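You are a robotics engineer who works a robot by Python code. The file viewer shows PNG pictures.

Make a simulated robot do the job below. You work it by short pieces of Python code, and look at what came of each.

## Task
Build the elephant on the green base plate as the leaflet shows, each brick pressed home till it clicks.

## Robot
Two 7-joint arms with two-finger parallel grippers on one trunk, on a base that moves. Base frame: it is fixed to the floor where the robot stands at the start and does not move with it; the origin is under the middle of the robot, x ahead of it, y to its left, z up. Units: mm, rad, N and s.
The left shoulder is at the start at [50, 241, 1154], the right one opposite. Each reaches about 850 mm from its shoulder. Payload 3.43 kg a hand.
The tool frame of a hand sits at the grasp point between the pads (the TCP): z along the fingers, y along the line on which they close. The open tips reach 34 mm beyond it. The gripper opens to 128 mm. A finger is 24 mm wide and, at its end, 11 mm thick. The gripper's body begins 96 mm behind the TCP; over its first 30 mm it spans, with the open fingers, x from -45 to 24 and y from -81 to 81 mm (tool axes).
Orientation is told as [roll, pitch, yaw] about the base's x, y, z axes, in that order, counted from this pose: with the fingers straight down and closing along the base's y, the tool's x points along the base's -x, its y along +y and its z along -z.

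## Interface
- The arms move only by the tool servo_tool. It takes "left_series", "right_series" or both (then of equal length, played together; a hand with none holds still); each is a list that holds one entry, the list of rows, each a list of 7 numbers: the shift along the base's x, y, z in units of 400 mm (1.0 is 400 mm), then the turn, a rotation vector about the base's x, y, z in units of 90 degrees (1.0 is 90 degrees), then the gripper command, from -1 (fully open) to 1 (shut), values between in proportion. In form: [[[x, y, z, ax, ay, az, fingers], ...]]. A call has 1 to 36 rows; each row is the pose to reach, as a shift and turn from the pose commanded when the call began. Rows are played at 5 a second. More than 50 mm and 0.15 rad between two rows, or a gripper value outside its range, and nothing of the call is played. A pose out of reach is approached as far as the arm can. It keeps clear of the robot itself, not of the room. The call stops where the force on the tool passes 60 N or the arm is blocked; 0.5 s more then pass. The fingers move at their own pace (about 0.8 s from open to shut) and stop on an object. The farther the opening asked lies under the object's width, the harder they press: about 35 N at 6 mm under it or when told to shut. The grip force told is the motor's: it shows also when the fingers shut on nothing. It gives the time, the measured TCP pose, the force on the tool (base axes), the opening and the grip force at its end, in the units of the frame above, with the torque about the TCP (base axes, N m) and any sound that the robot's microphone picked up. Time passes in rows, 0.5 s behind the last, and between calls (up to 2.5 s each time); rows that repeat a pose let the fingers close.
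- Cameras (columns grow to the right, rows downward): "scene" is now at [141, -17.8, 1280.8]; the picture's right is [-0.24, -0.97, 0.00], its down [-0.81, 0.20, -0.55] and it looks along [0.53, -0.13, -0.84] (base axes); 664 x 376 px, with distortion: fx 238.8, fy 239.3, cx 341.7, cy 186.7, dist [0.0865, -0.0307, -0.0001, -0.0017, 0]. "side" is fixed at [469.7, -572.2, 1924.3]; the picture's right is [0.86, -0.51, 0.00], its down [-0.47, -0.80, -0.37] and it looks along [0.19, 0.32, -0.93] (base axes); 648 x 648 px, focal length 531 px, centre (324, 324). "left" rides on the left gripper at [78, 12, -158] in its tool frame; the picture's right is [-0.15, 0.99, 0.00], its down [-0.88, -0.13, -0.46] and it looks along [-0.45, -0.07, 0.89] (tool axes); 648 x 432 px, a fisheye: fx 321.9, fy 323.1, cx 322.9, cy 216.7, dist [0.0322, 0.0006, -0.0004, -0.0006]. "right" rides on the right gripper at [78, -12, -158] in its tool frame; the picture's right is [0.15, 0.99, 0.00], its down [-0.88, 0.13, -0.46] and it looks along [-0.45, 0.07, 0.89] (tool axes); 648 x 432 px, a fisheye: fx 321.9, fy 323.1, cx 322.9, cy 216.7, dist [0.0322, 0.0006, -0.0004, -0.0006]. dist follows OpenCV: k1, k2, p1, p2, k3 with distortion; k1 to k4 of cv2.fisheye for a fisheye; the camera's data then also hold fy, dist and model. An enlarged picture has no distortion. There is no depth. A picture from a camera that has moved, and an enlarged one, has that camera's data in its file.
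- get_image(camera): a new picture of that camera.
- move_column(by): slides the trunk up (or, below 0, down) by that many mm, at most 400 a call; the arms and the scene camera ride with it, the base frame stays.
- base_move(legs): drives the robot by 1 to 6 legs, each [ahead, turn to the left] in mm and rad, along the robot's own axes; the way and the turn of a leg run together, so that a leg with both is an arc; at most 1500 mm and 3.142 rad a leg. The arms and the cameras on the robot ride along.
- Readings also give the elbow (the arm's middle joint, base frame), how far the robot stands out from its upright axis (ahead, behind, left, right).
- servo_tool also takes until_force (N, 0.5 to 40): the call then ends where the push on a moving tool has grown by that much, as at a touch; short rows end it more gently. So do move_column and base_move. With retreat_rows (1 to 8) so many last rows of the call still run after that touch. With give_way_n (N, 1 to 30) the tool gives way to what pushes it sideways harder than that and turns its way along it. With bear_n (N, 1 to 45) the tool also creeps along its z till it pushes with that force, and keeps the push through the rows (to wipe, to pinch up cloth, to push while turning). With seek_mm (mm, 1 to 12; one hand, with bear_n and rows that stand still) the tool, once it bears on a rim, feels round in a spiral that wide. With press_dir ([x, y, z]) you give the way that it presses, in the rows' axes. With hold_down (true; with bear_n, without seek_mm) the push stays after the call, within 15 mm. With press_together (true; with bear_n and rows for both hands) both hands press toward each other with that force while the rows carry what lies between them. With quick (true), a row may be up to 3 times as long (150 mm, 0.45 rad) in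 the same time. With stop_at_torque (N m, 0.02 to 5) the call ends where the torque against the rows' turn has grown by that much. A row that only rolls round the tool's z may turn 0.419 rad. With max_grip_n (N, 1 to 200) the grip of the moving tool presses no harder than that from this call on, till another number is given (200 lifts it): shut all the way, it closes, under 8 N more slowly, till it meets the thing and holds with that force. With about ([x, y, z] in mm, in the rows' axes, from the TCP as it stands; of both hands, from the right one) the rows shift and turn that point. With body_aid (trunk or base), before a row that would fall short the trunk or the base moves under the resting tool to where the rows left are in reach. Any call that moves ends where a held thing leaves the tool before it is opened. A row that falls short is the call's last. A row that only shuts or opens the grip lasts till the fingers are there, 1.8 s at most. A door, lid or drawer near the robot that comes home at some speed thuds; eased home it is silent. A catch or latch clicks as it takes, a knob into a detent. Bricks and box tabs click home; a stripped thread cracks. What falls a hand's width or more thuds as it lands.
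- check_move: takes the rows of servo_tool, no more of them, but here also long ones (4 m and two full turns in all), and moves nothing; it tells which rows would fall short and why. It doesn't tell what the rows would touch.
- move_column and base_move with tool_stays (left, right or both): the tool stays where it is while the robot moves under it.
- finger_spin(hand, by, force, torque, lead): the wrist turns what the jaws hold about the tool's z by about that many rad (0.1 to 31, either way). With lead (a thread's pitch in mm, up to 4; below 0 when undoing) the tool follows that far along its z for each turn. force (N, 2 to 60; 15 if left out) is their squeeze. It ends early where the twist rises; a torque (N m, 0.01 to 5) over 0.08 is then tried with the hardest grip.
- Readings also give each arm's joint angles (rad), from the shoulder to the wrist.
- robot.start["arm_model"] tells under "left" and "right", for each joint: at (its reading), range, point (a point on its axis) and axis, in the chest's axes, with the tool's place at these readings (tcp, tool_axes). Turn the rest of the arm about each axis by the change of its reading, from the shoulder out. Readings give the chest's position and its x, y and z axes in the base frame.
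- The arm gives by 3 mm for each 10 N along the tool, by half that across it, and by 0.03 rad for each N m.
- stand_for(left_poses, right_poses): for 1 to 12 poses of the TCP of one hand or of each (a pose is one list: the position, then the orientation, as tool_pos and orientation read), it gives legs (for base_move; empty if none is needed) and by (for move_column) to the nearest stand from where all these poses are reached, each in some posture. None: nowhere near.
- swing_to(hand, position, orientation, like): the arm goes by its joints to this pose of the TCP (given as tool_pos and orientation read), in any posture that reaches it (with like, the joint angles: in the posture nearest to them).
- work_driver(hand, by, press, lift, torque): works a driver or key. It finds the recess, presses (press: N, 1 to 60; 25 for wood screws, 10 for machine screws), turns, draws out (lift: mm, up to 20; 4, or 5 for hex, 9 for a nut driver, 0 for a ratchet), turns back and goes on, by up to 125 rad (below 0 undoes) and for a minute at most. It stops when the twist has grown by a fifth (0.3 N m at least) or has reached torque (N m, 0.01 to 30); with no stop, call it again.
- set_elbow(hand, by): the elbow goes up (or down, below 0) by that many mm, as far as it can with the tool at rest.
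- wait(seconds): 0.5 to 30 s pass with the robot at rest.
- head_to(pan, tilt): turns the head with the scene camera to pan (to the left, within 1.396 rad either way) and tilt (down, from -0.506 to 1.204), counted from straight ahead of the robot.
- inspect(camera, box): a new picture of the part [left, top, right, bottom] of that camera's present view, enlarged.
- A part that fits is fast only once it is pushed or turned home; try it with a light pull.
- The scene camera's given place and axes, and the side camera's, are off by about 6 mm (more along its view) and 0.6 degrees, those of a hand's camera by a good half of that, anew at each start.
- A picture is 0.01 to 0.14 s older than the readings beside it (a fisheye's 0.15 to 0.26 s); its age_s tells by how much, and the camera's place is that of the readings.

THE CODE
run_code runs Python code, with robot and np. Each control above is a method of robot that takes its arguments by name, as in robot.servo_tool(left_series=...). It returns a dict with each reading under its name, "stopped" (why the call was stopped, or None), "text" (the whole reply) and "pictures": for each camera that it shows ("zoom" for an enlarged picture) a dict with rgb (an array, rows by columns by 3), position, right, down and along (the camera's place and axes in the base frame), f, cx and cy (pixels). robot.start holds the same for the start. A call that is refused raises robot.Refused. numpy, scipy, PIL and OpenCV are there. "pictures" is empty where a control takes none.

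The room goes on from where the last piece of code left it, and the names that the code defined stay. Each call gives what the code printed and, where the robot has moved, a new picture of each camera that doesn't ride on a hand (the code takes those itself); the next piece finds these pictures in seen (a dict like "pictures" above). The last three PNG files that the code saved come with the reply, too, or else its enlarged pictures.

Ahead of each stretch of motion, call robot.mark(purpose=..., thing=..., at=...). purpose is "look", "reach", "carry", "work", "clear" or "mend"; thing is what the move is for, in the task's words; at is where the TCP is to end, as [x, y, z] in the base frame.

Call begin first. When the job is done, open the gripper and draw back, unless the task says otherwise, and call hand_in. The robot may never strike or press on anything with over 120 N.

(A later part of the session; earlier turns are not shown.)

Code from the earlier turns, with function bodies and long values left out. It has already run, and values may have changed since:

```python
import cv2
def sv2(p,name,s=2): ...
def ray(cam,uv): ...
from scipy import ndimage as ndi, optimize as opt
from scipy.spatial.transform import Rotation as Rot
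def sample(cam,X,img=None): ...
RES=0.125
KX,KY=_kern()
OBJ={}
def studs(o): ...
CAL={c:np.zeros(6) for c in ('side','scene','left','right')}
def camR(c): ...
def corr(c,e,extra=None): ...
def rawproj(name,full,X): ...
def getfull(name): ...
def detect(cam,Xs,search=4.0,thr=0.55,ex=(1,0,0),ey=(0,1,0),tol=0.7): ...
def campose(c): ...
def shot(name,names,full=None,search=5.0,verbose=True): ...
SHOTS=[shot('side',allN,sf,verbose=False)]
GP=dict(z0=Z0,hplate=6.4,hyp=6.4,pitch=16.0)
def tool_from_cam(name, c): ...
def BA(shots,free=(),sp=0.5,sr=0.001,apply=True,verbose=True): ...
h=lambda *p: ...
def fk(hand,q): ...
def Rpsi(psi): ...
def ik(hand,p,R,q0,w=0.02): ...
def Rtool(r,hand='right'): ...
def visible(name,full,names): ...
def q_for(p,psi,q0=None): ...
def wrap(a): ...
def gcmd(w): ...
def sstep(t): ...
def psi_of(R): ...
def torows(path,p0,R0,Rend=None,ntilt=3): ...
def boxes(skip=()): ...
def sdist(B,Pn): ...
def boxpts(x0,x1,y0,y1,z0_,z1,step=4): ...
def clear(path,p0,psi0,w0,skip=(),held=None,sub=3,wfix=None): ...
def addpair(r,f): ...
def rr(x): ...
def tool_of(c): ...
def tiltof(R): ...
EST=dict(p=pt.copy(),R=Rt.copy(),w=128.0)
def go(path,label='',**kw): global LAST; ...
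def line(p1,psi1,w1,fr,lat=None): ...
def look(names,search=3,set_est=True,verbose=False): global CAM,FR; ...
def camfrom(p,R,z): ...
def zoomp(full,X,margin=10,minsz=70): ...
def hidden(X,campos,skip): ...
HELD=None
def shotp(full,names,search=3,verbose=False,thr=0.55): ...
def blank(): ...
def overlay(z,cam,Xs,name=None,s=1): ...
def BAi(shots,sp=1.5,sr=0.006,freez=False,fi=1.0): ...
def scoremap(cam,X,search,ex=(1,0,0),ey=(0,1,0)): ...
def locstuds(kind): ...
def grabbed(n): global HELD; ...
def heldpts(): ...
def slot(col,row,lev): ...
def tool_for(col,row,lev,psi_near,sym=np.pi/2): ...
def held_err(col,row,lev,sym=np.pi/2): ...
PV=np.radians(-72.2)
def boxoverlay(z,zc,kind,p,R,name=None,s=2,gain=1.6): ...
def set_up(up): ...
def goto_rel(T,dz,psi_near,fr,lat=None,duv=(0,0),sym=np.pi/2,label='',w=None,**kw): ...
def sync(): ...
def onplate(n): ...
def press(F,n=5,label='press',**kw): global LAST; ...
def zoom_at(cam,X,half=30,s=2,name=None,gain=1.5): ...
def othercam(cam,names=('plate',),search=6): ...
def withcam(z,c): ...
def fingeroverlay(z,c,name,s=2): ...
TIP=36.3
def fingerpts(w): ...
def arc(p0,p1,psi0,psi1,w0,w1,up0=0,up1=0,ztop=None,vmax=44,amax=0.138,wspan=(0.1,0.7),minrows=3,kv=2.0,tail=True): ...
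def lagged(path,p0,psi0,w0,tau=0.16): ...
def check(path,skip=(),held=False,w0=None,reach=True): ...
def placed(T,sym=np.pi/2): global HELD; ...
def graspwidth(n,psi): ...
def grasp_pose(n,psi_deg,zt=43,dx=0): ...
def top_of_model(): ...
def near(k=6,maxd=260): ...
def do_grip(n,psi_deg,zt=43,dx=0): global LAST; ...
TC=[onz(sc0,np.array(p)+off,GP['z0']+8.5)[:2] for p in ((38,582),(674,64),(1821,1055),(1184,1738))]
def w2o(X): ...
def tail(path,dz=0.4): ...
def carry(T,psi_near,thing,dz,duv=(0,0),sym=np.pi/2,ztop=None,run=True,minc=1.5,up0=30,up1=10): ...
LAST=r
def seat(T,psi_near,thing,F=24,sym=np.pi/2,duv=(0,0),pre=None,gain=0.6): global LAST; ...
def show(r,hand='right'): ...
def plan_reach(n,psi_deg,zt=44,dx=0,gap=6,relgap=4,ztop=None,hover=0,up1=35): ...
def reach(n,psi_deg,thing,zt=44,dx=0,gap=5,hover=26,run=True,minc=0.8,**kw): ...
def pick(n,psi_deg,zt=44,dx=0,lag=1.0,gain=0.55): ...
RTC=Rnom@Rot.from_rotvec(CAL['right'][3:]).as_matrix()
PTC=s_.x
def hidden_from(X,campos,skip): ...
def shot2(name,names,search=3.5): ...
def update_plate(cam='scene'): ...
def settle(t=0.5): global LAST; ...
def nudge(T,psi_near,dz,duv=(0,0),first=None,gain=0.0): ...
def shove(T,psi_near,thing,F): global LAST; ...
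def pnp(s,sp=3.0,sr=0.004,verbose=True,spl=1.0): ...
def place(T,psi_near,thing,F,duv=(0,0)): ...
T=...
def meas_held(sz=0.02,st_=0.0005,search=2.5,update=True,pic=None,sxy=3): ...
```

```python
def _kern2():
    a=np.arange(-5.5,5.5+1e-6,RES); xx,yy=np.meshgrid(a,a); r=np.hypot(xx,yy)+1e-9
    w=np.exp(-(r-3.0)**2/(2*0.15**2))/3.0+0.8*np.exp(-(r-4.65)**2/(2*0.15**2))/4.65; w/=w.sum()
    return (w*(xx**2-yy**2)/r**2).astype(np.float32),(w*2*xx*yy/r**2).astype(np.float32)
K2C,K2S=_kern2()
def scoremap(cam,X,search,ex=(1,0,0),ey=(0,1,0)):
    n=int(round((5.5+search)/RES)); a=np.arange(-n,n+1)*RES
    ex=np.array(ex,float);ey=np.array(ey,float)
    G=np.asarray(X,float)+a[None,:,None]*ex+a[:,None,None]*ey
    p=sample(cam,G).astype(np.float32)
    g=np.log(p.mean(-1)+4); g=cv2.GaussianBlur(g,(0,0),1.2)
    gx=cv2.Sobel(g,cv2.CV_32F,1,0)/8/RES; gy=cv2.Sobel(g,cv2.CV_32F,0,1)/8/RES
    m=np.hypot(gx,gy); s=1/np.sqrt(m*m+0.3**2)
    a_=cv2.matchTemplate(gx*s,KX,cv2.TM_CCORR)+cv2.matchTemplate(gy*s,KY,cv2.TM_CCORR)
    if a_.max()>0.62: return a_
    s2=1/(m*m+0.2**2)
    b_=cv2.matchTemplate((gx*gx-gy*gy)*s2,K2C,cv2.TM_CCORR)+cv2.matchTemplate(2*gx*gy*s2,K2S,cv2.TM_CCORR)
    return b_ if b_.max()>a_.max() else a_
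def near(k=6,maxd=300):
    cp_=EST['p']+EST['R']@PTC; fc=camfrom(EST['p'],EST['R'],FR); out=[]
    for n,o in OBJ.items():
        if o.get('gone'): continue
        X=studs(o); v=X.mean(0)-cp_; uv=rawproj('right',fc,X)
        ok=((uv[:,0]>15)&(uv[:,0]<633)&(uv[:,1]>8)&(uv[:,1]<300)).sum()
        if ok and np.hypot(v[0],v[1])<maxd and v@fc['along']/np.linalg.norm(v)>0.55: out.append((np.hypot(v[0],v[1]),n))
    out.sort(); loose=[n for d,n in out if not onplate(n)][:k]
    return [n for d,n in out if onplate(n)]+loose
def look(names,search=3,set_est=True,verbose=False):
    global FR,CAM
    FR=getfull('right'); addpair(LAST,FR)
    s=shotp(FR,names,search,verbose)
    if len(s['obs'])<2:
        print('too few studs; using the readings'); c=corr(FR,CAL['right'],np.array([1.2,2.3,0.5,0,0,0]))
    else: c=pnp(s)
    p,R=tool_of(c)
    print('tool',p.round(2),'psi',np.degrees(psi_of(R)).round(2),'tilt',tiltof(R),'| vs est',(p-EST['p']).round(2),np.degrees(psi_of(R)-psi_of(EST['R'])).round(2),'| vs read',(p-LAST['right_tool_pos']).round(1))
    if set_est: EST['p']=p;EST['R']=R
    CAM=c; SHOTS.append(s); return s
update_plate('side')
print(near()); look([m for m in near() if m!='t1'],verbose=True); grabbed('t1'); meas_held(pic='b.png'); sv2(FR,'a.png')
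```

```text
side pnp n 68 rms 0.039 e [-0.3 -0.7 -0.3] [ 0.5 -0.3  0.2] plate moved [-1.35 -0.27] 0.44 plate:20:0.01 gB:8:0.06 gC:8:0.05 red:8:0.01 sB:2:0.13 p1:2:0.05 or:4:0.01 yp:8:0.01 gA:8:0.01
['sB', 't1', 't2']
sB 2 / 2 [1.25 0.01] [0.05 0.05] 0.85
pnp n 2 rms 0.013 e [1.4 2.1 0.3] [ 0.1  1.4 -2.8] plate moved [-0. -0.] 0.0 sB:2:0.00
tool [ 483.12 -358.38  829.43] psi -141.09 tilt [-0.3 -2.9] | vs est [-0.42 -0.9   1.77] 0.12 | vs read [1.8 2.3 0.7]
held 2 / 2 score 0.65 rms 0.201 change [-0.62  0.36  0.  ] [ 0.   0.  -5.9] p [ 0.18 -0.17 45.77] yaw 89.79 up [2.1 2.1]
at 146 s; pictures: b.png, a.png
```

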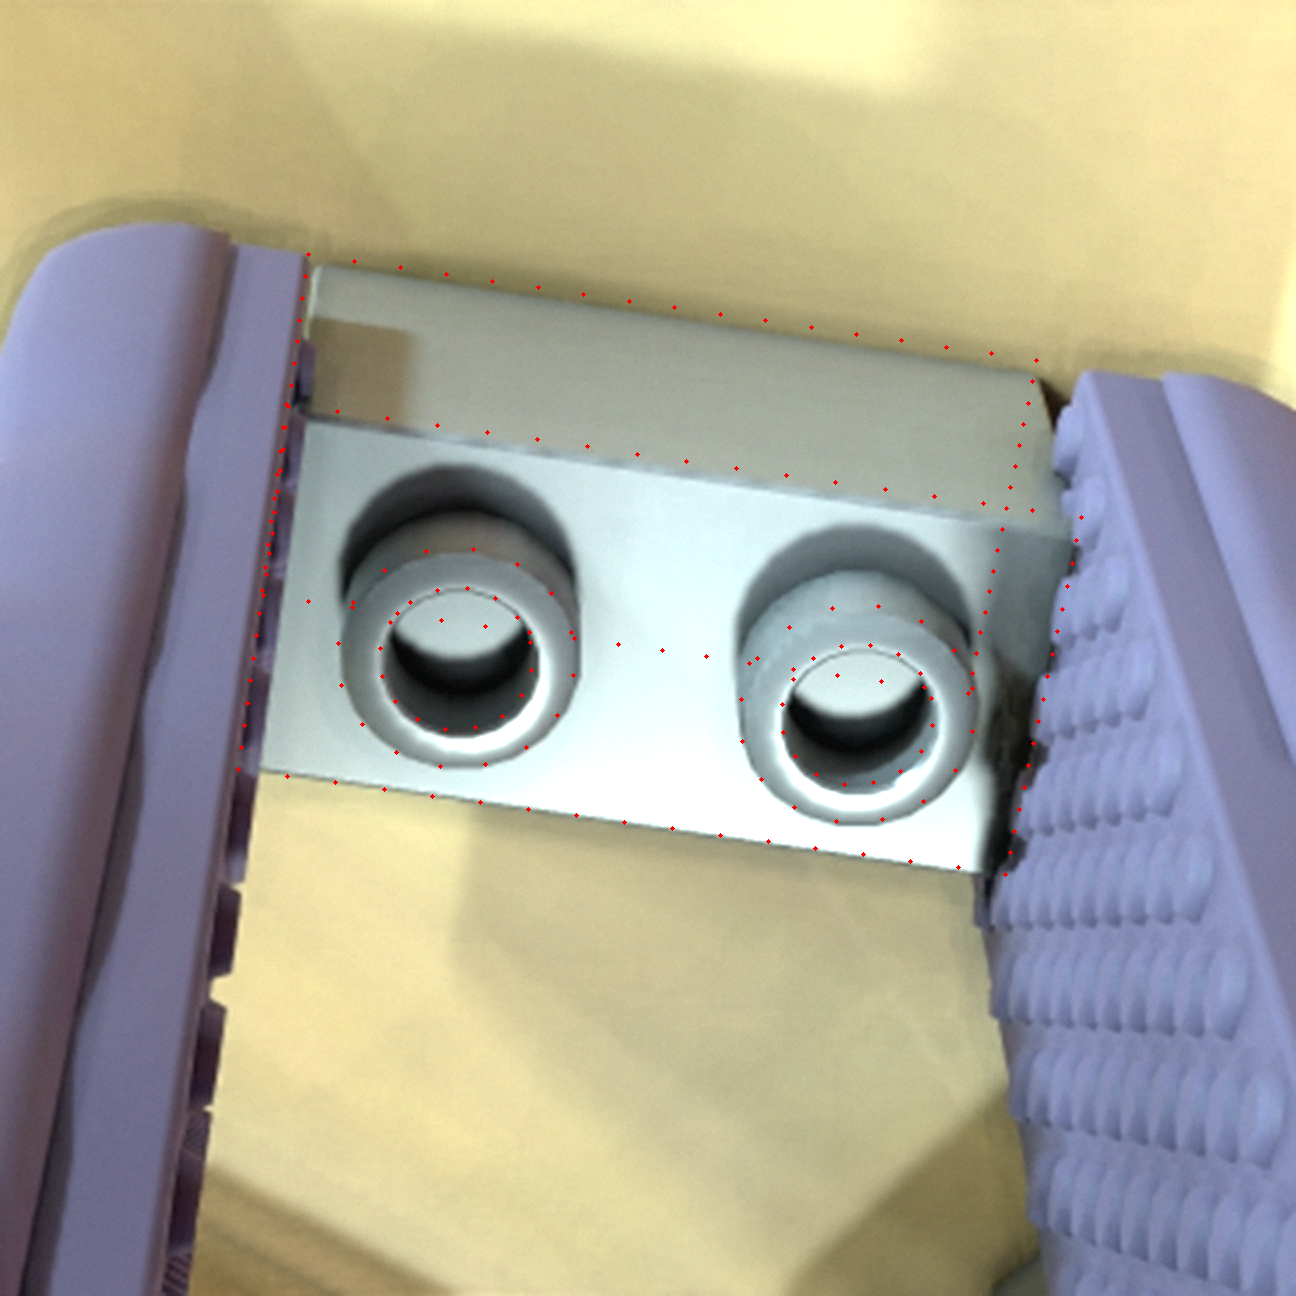

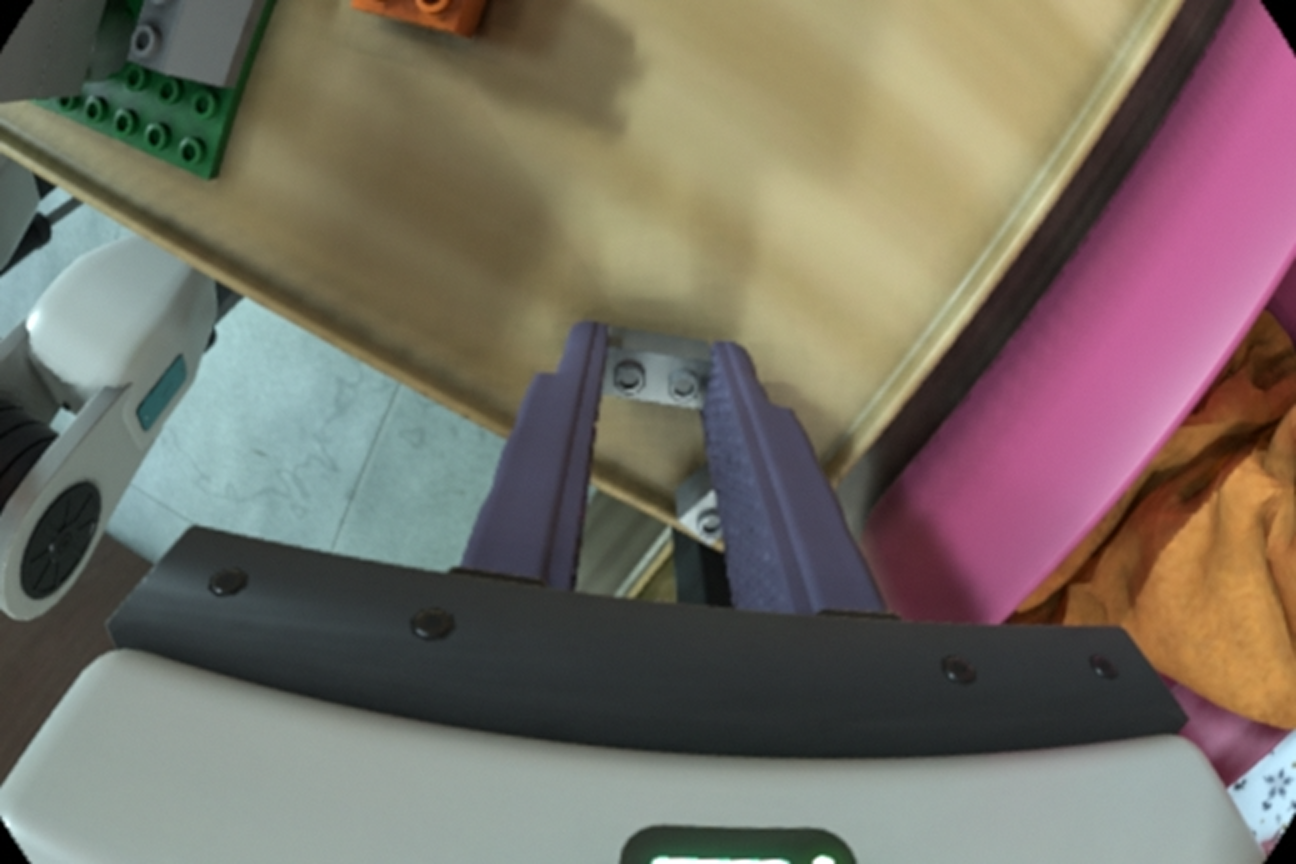

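```python
T=(8,2.5,19.2)
if carry(T,PV,'first grey 1x2 brick (trunk)',8.5,ztop=884): meas_held(pic='b.png')
sv2(FR,'a.png')
```

```text
17 rows; clearance [(11.0, 't2'), (15.2, 'gC'), (4.1, 'sB')]
every row is in reach
carry 17 rows time_s=149.1; tool_pos=[458.2, -174.8, 864.7]; ft_force=[-0.7, 0.0, 0.0]; torque=[0.0, 0.01, 0.02]; gripper_width=30.5; grasp_force=34.8; joint angles=[1.16, 1.26, -1.34, 2.31, -1.78, 1.53, -0.6] 
pnp n 37 rms 0.041 e [0.6 2.5 0.7] [-0.1  0.8  0.3] plate moved [0.1  0.14] -0.02 red:8:0.01 plate:1:0.18 gC:8:0.01 gB:8:0.02 p1:2:0.07 or:2:0.10 yp:8:0.02
tool [ 457.26 -172.26  863.58] psi -70.29 tilt [ 1.2 -1.4] | vs est [-0.76  0.32  0.05] 0.04 | vs read [-0.9  2.5 -1.1]
held 2 / 2 score 0.82 rms 0.08 change [-0.02  0.25  0.  ] [-0.  -0.   3.8] p [ 0.16  0.08 45.77] yaw 90.0 up [2.  2.1]
brick vs seat: u -0.38 v -0.50 z 8.55 yaw -0.15 deg, lean(u,v) [-1.4  0.3] mrad
held 2 / 2 score 0.81 rms 0.085 change [ 0.   -0.01  0.  ] [-0. -0.  0.] p [ 0.16  0.08 45.77] yaw 90.0 up [2.  2.1]
at 149 s; pictures: scene, side, b.png, a.png
```

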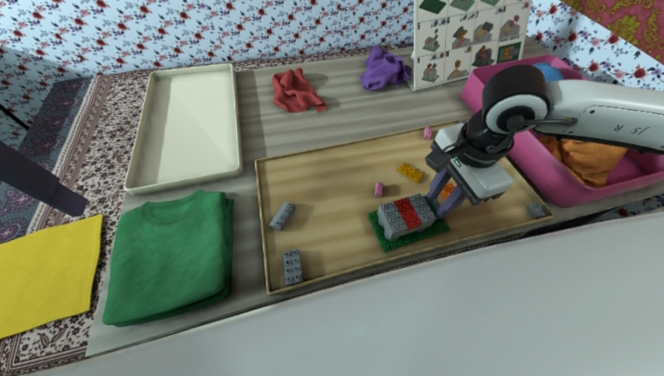

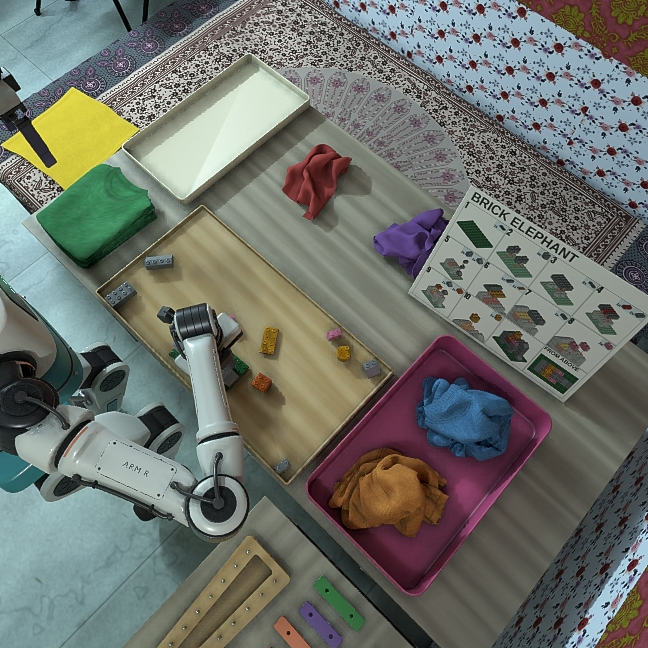

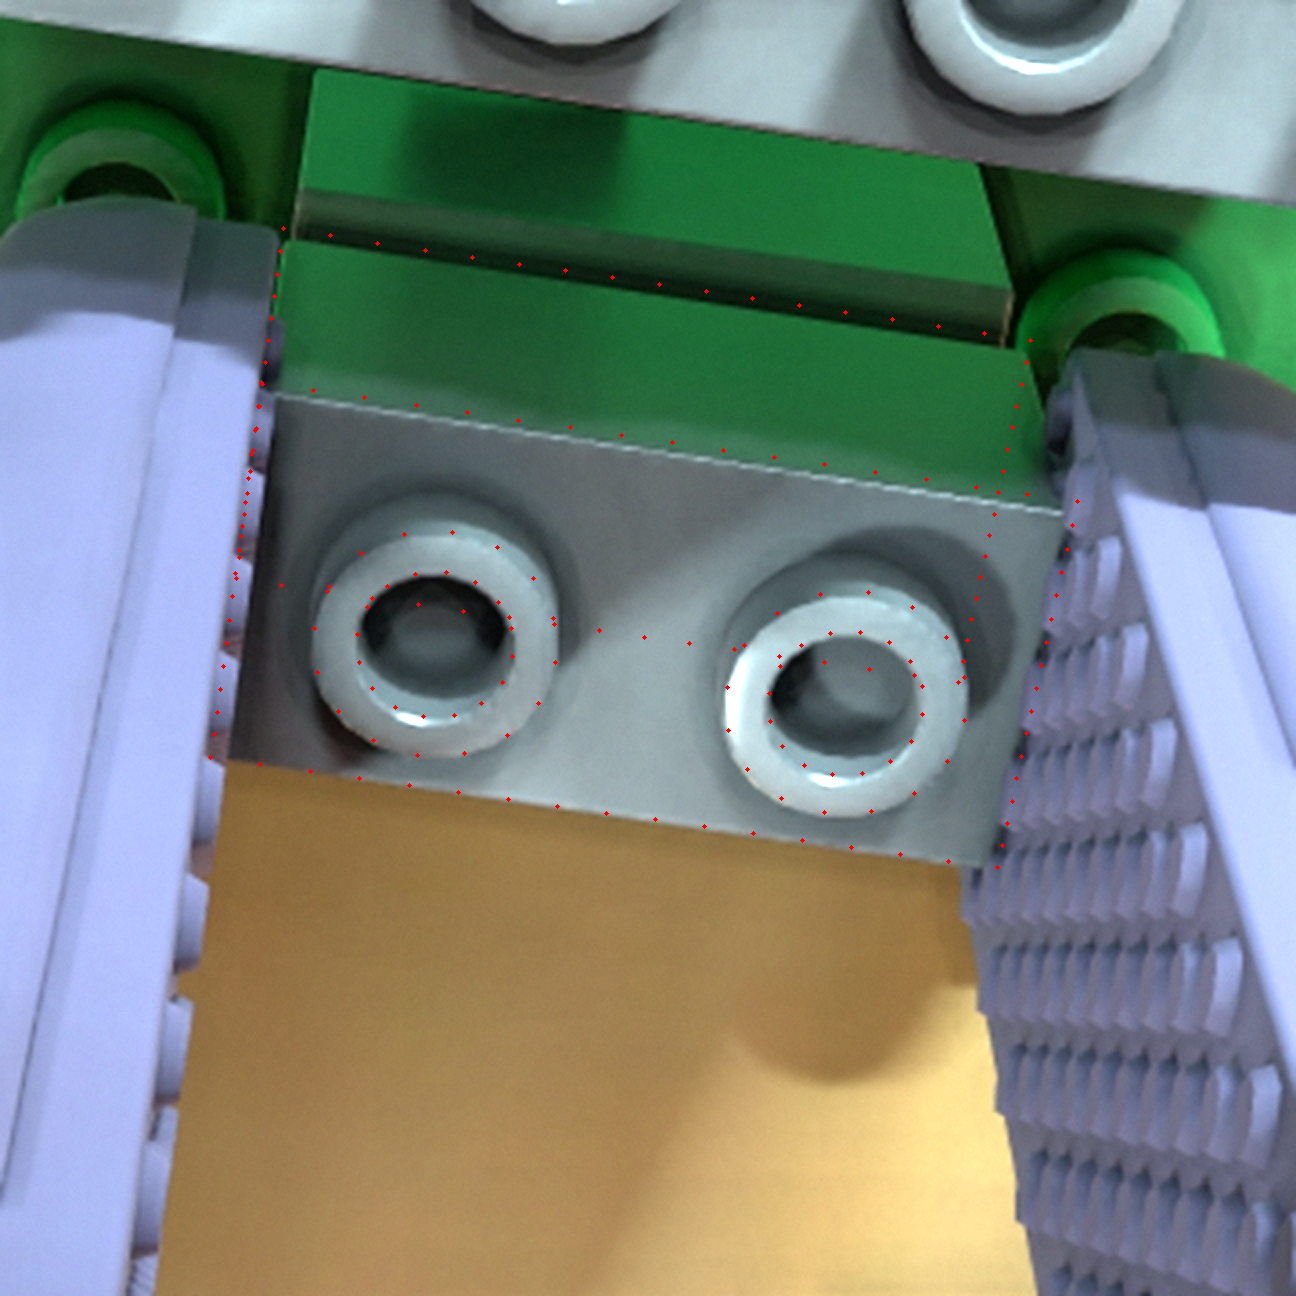

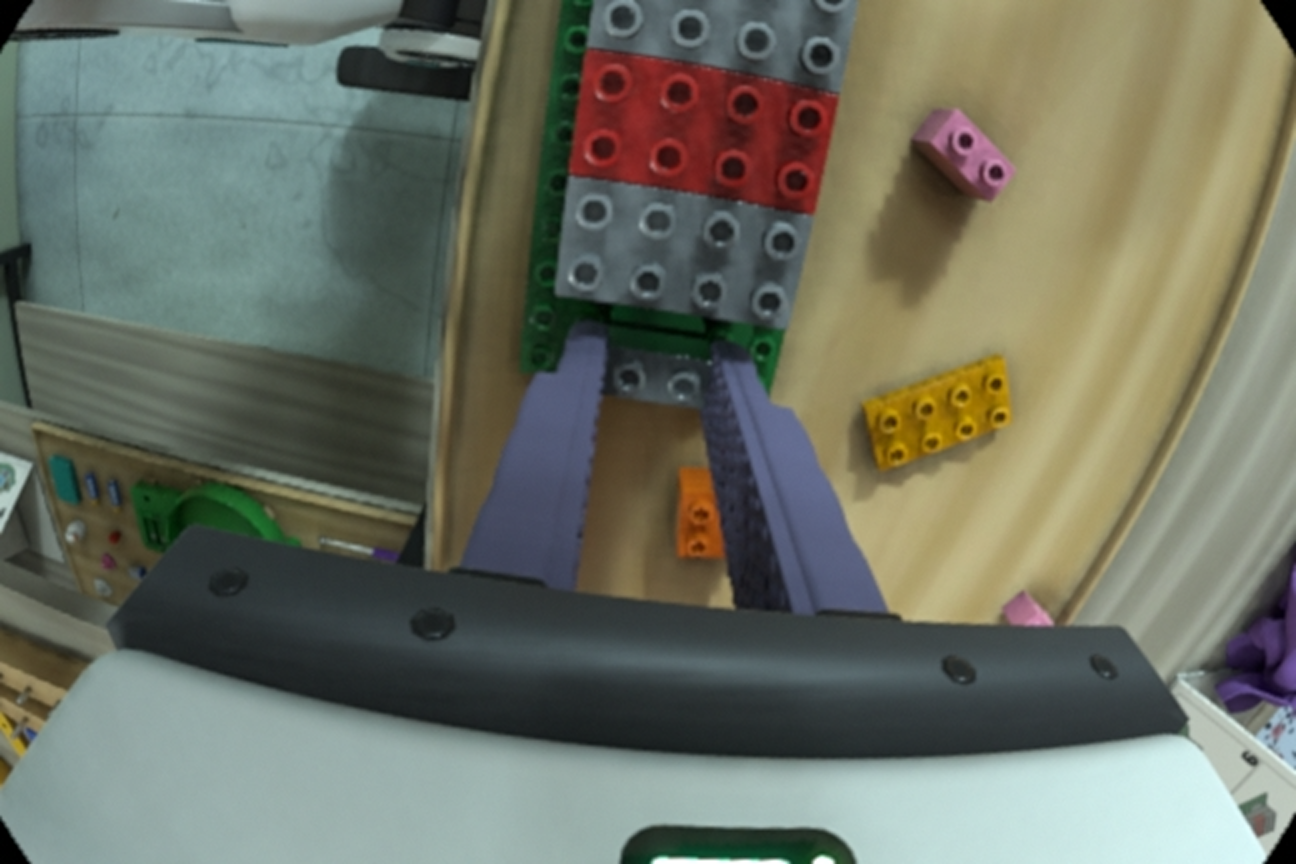

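```python
ok=place(T,PV,'first grey 1x2 brick (trunk)',18,duv=(0,-0.1)); sv2(FR,'a.png')
```

```text
nudge 6 rows time_s=150.5; tool_pos=[457.9, -174.1, 858.5]; ft_force=[0.2, -0.7, 0.7]; torque=[0.0, 0.02, 0.03]; gripper_width=30.5; grasp_force=34.7; joint angles=[1.14, 1.25, -1.35, 2.3, -1.79, 1.52, -0.62] 
pnp n 37 rms 0.03 e [-0.9  2.7  0.1] [-0.5 -1.8  0.3] plate moved [ 0.19 -0.26] 0.2 red:8:0.02 plate:1:0.11 gC:8:0.01 gB:8:0.02 p1:2:0.04 or:2:0.03 yp:8:0.01
tool [ 458.1  -172.68  858.48] psi -69.79 tilt [ 0.7 -3.5] | vs est [ 0.33 -0.19  1.66] 0.34 | vs read [ 0.2  1.4 -0. ]
held 2 / 2 score 0.72 rms 0.093 change [-0.17 -0.03  0.  ] [-0.   0.  -0.7] p [-0.01  0.04 45.77] yaw 89.96 up [2.1 2.1]
brick vs seat: u 0.21 v -0.09 z 3.46 yaw 0.18 deg, lean(u,v) [-2.6 -1.5] mrad
time_s=152.3; tool_pos=[458.8, -175.2, 854.7]; ft_force=[0.7, 0.2, 3.0]; torque=[0.02, 0.02, 0.05]; gripper_width=30.5; grasp_force=34.8; joint angles=[1.13, 1.25, -1.35, 2.3, -1.8, 1.52, -0.62] | STOP: stopped in row 6 (right hand): the force on the tool changed by as much as 
  extra {'heard': 'click'}
pnp n 37 rms 0.031 e [-0.9  1.9  0.4] [-0.  -2.4  0.6] plate moved [0.91 0.04] 0.02 red:8:0.01 plate:1:0.11 gC:8:0.01 gB:8:0.02 p1:2:0.04 or:2:0.04 yp:8:0.01
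tool [ 459.02 -172.67  854.82] psi -69.78 tilt [ 2.  -4.1] | vs est [0.92 0.01 0.13] 0.01 | vs read [0.2 2.5 0.1]
held 2 / 2 score 0.7 rms 0.109 change [0.04 0.02 0.  ] [-0.  -0.   0.5] p [ 0.03  0.06 45.77] yaw 89.99 up [2. 2.]
brick vs seat: u 0.16 v -0.04 z -0.21 yaw 0.15 deg, lean(u,v) [-1.6 -2.6] mrad
HEARD click OK
at 152 s; pictures: scene, side, a.png
```

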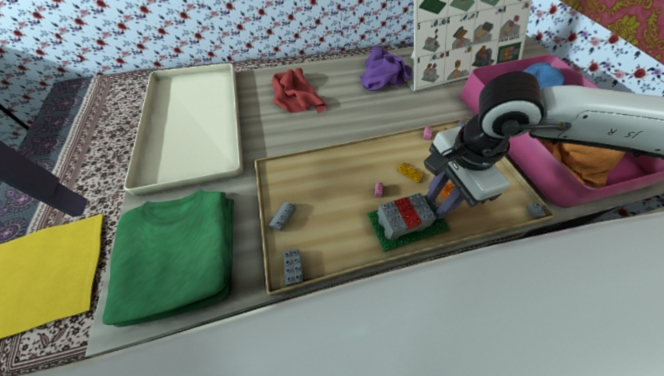

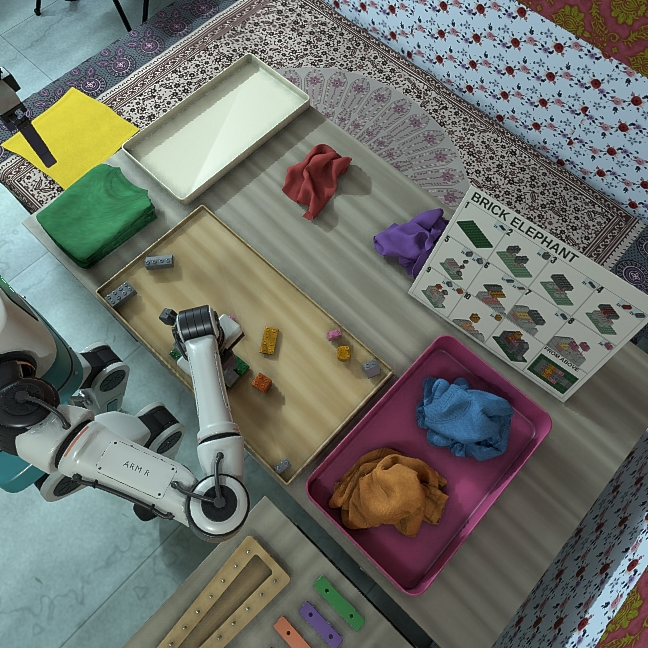

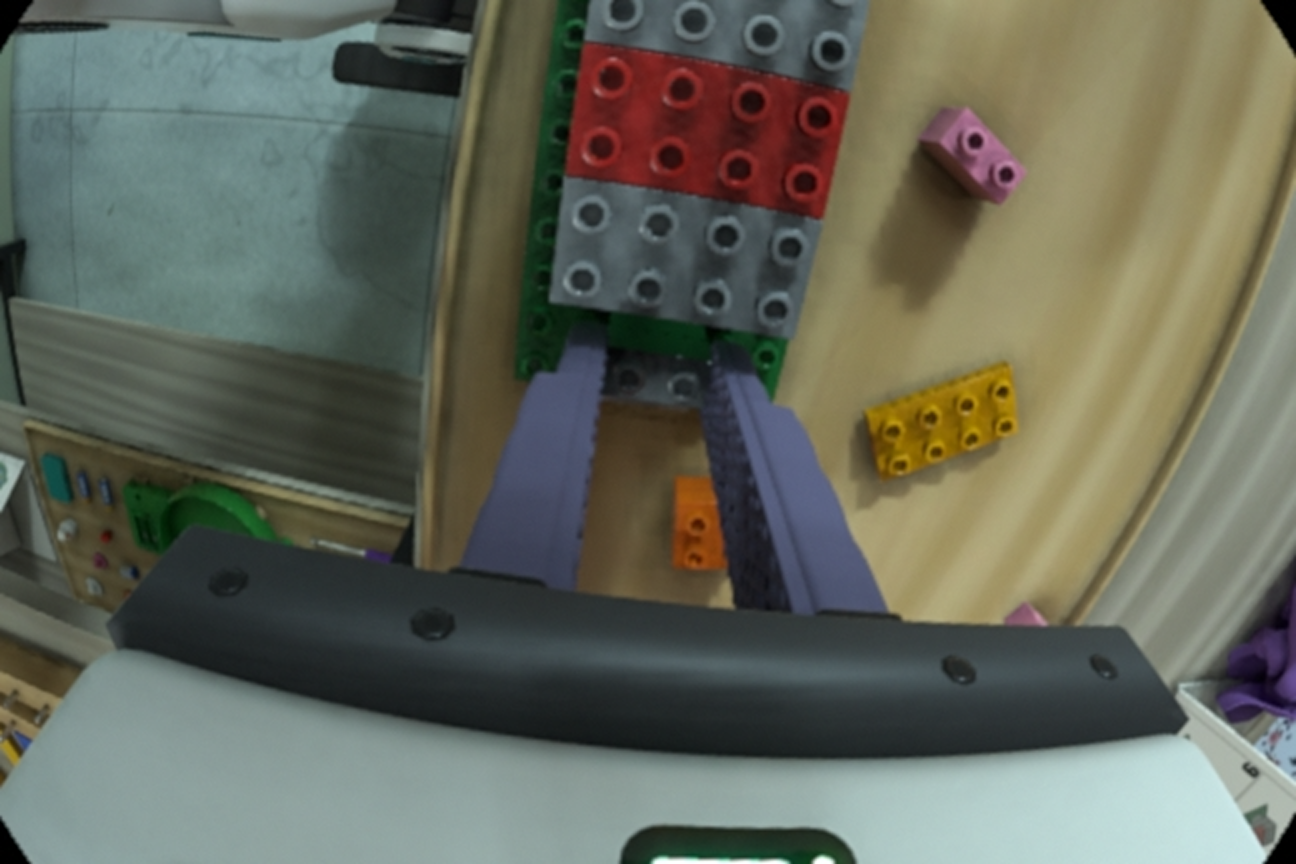

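```python
placed(T)
if reach('t2',-84.7,'second grey 1x2 brick (trunk)',zt=48.3,gap=4.5,hover=20,ztop=888):
    o=OBJ['t2']; X=np.array([[o['x']-15,o['y']+10,GP['z0']+10]])
    Zr=zoomp(FR,X,margin=34); Cr=CAM; sv2(Zr,'b.png')
    Zs,_=zoom_at('scene',[415,-290,GP['z0']+8],half=25,name='c.png',gain=1.2)
sv2(FR,'a.png')
```

```text
14 rows; clearance [(3.7, 't1'), (11.5, 't2')]
every row is in reach
at grasp (2.0, 'wall3')
reach 14 rows time_s=155.1; tool_pos=[469.9, -409.3, 851.7]; ft_force=[0.2, -0.1, -0.2]; torque=[0.04, -0.01, 0.0]; gripper_width=40.4; grasp_force=0.1; joint angles=[1.07, 1.84, -1.4, 2.02, -1.59, 1.24, -1.2] 
pnp n 2 rms 0.022 e [0.9 3.7 1.9] [1.  0.5 2.8] plate moved [0. 0.] 0.0 t2:2:0.00
tool [ 471.42 -407.48  853.43] psi -84.59 tilt [-1.6  4.5] | vs est [-0.39 -0.2   1.47] 0.1 | vs read [1.5 1.8 1.7]
at 155 s; pictures: scene, side, b.png, c.png, a.png
```

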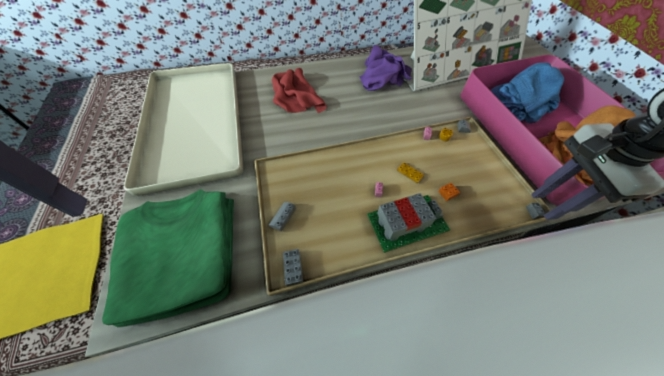

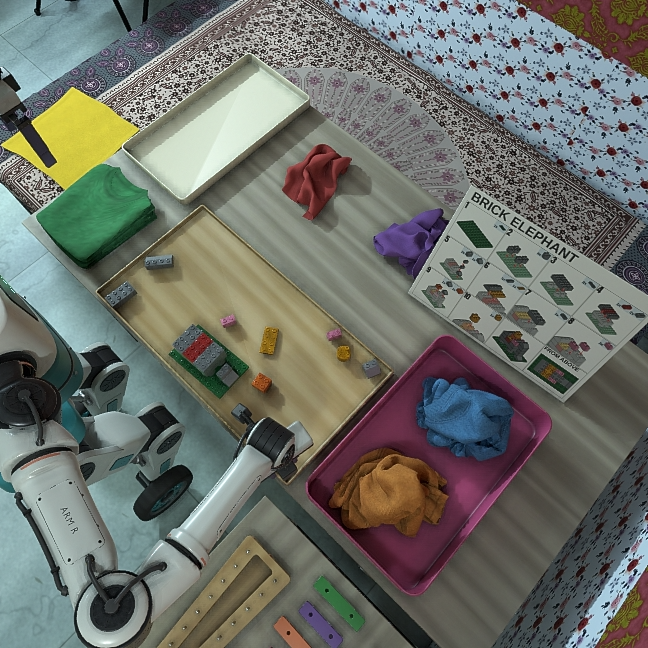

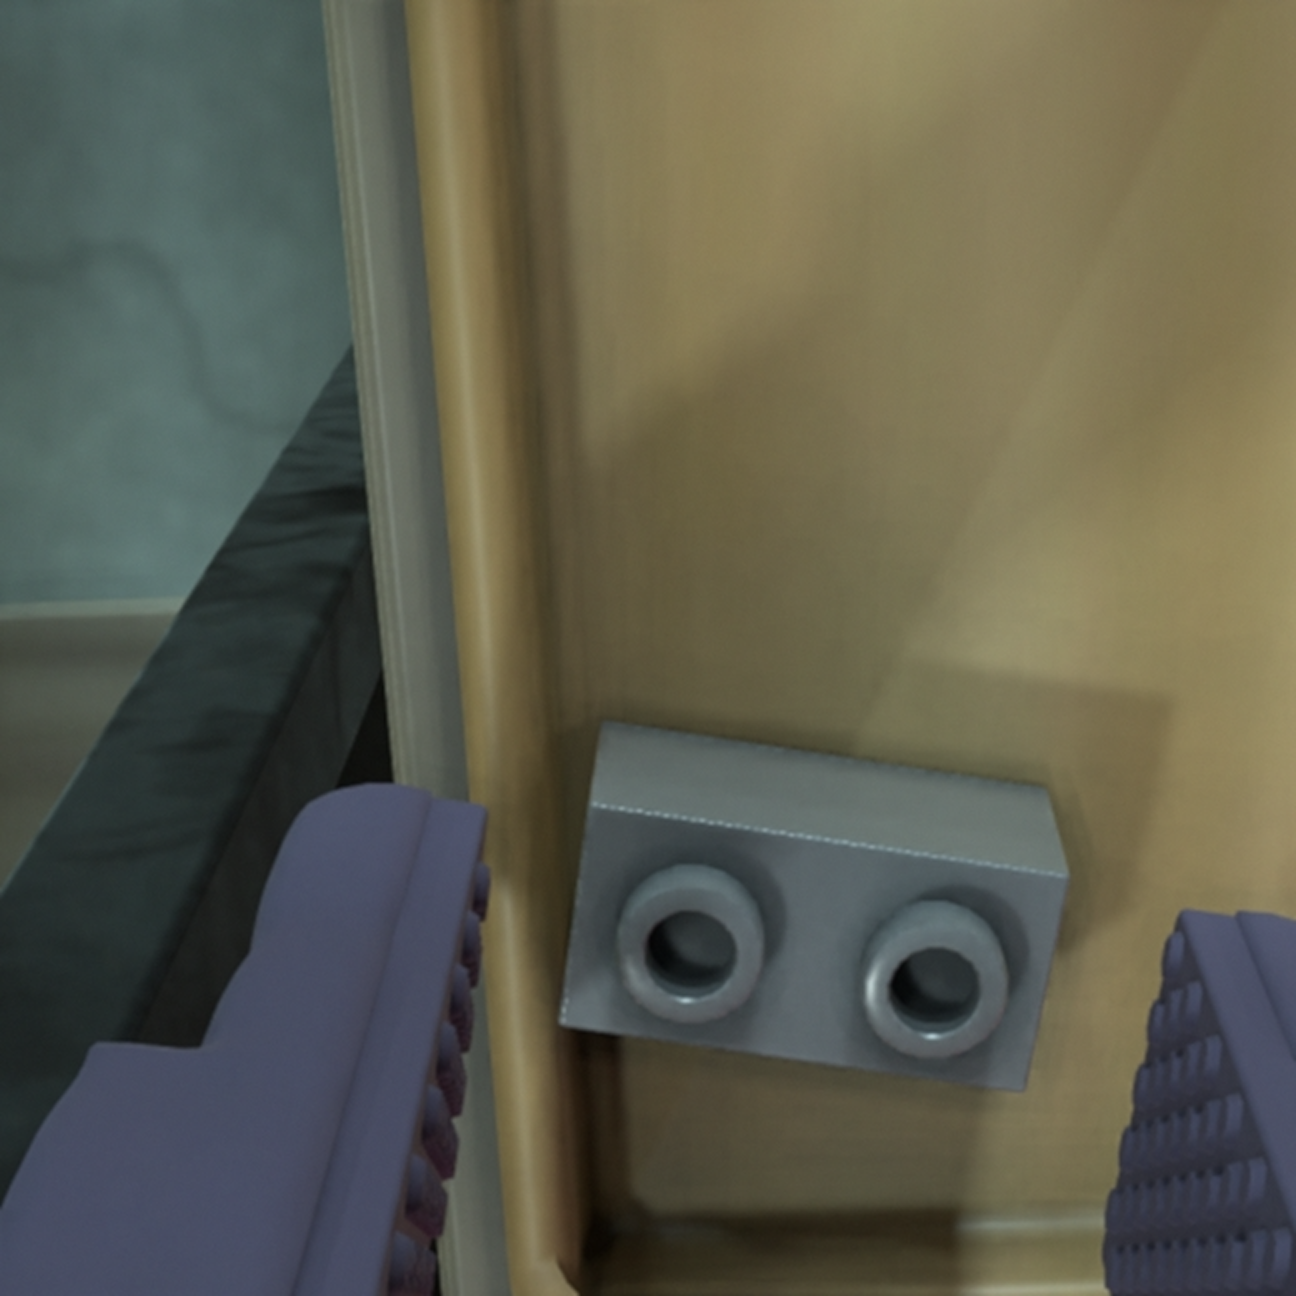

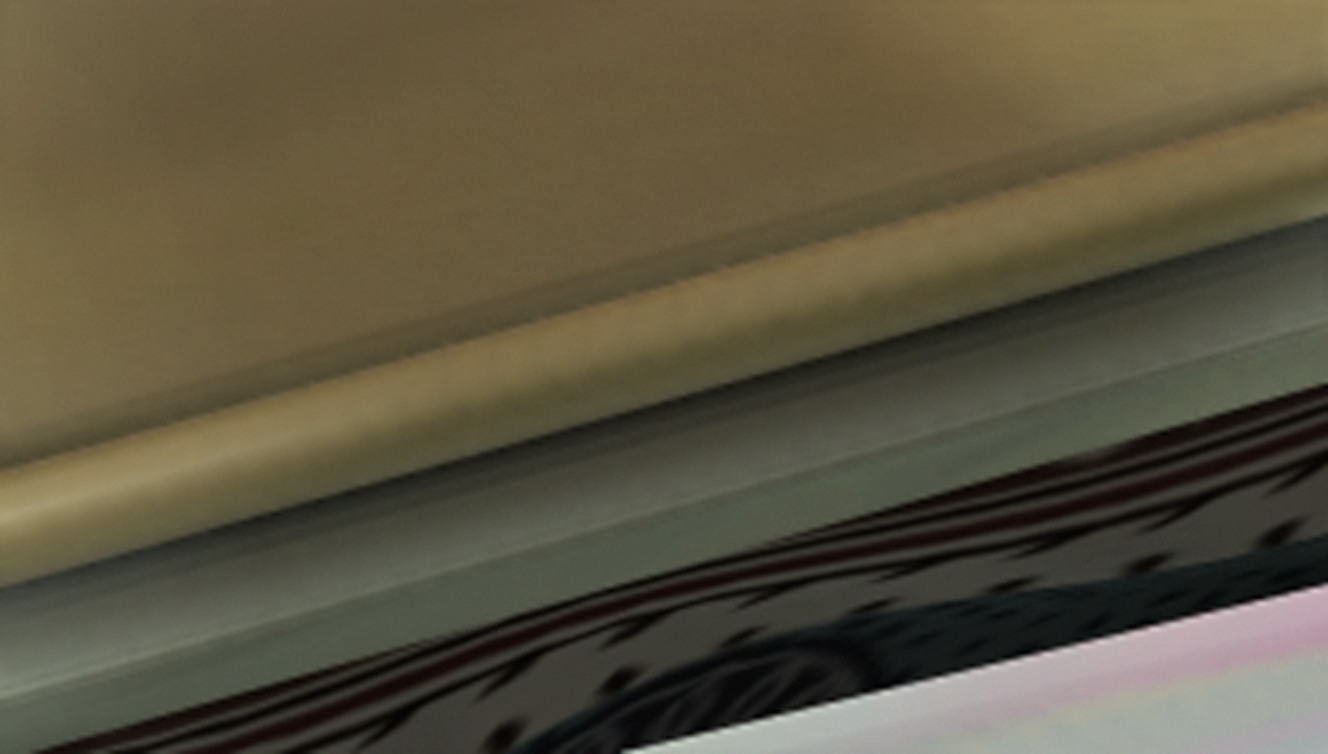

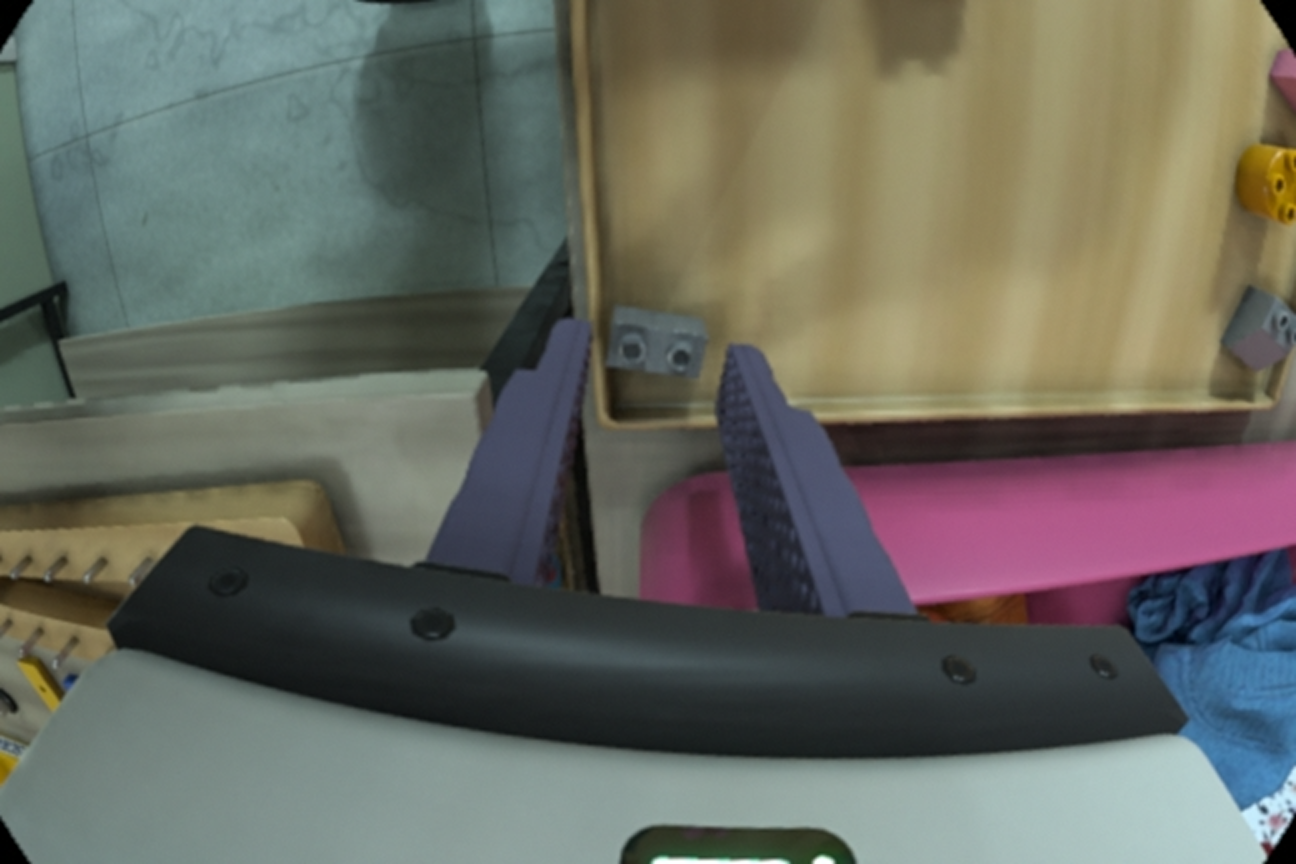

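```python
f_=getfull('scene'); s_=shot2('scene',['plate','gB','gC','red','or','t2','yp','p1']); cS=pnp(s_,sp=1.5,sr=0.002)
a_,b_=TC[3],TC[0]; e1=(b_-a_)/np.linalg.norm(b_-a_); nrm=np.array([e1[1],-e1[0]])
def ln(cam,uv):
    d=ray(cam,np.array(uv)/2); p=cam['position']
    P2=np.array([(p[:2]-a_)@nrm,p[2]-GP['z0']]); D2=np.array([d[:2]@nrm,d[2]]); D2/=np.linalg.norm(D2); n2=np.array([-D2[1],D2[0]]); return n2,n2@P2
Lh=[ln(withcam(Zr,Cr),uv) for uv in ((441,440),(522,440))]; Ls=[ln(withcam(Zs,cS),uv) for uv in ((664,283),(664,400))]
print(Lh,Ls)
A=np.array([Lh[0][0]+Lh[1][0],Ls[0][0]+Ls[1][0]]); b=np.array([Lh[0][1]+Lh[1][1],Ls[0][1]+Ls[1][1]]); c2=np.linalg.solve(A,b)
print('centre',c2,[l[0]@c2-l[1] for l in Lh+Ls]); blank()
```

```text
pnp n 58 rms 0.064 e [-0.5 -0.3 -0.7] [-0.7 -1.6 -0. ] plate moved [-1.32 -0.03] -0.16 plate:18:0.06 gB:8:0.06 gC:8:0.02 red:8:0.03 or:4:0.08 t2:2:0.27 yp:8:0.03 p1:2:0.09
[(array([ 0.99472934, -0.10253552]), np.float64(-4.2611353339927724)), (array([ 0.99693845, -0.07819031]), np.float64(1.1120859549492736))] [(array([0.97307593, 0.2304848 ]), np.float64(4.026173847638569)), (array([0.97635819, 0.21615893]), np.float64(-3.5949978072193076))]
centre [-1.06981315  5.63470638] [np.float64(2.6192032634833406), np.float64(-2.6192032634833406), np.float64(-3.768469084719394), np.float64(3.7684690847193933)]
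at 155 s; pictures: none, as the robot has not moved
```

```python
def pick_guarded(n,psi_deg,zt,dx=0,lag=1.0):
    global LAST
    tgt,psi=grasp_pose(n,psi_deg,zt,dx); w=graspwidth(n,psi); wc=max(w-12,0); w0=EST['w']
    EST['p']=EST['p']-[0,0,lag]; D=EST['p'][2]-tgt[2]
    Rend=np.r_[tiltof(EST['R'])/1000*0.6,0]
    rem=[v for v in (D-3,D-8,D-13) if v>6]+[4.5,2.6,1.4,0.6,0.15,0]
    path=line(tgt,psi,w0,[1-v/D for v in rem],[0.7]+[1]*(len(rem)-1))
    r=go(path,'down',Rend=Rend,until_force=3)
    look(near()); print('tips over floor',round(EST['p'][2]-TIP-OBJ[n]['zb'],2),'force',r['right_ft_force'])
    return r
def close_on(n,psi_deg,zt,dx=0,dz=None):
    global LAST
    tgt,psi=grasp_pose(n,psi_deg,zt,dx); w=graspwidth(n,psi); wc=max(w-12,0)
    if dz is not None: tgt[2]=EST['p'][2]+dz
    print('closing correction',(tgt-EST['p']).round(2))
    Rend=np.r_[tiltof(EST['R'])/1000,0]
    go([(tgt,psi,EST['w']-3),(tgt,psi,wc),(tgt,psi,wc)],'close',Rend=Rend)
    look([m for m in near() if m!=n]); grabbed(n); meas_held()
    return abs(LAST['right_gripper_width']-(w-1.4))<1.5
r=pick_guarded('t2',-84.7,48.2)
_=zoom_at('scene',[OBJ['t2']['x']-10,OBJ['t2']['y'],GP['z0']+12],half=25,name='b.png',gain=1.3); sv2(FR,'a.png')
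```

```text
down 9 rows time_s=157.1; tool_pos=[470.5, -410.5, 832.0]; ft_force=[0.1, -0.2, -0.2]; torque=[0.0, 0.0, -0.01]; gripper_width=40.4; grasp_force=0.1; joint angles=[1.04, 1.82, -1.44, 2.0, -1.62, 1.18, -1.19] 
pnp n 2 rms 0.022 e [0.3 2.  1.5] [0.3 0.8 2.6] plate moved [0. 0.] 0.0 t2:2:0.00
tool [ 471.87 -406.5   833.  ] psi -84.65 tilt [-1.1  4.5] | vs est [0.07 0.78 1.14] 0.05 | vs read [1.4 4.  1. ]
tips over floor 13.04 force [0.1, -0.2, -0.2]
at 157 s; pictures: scene, side, b.png, a.png
```

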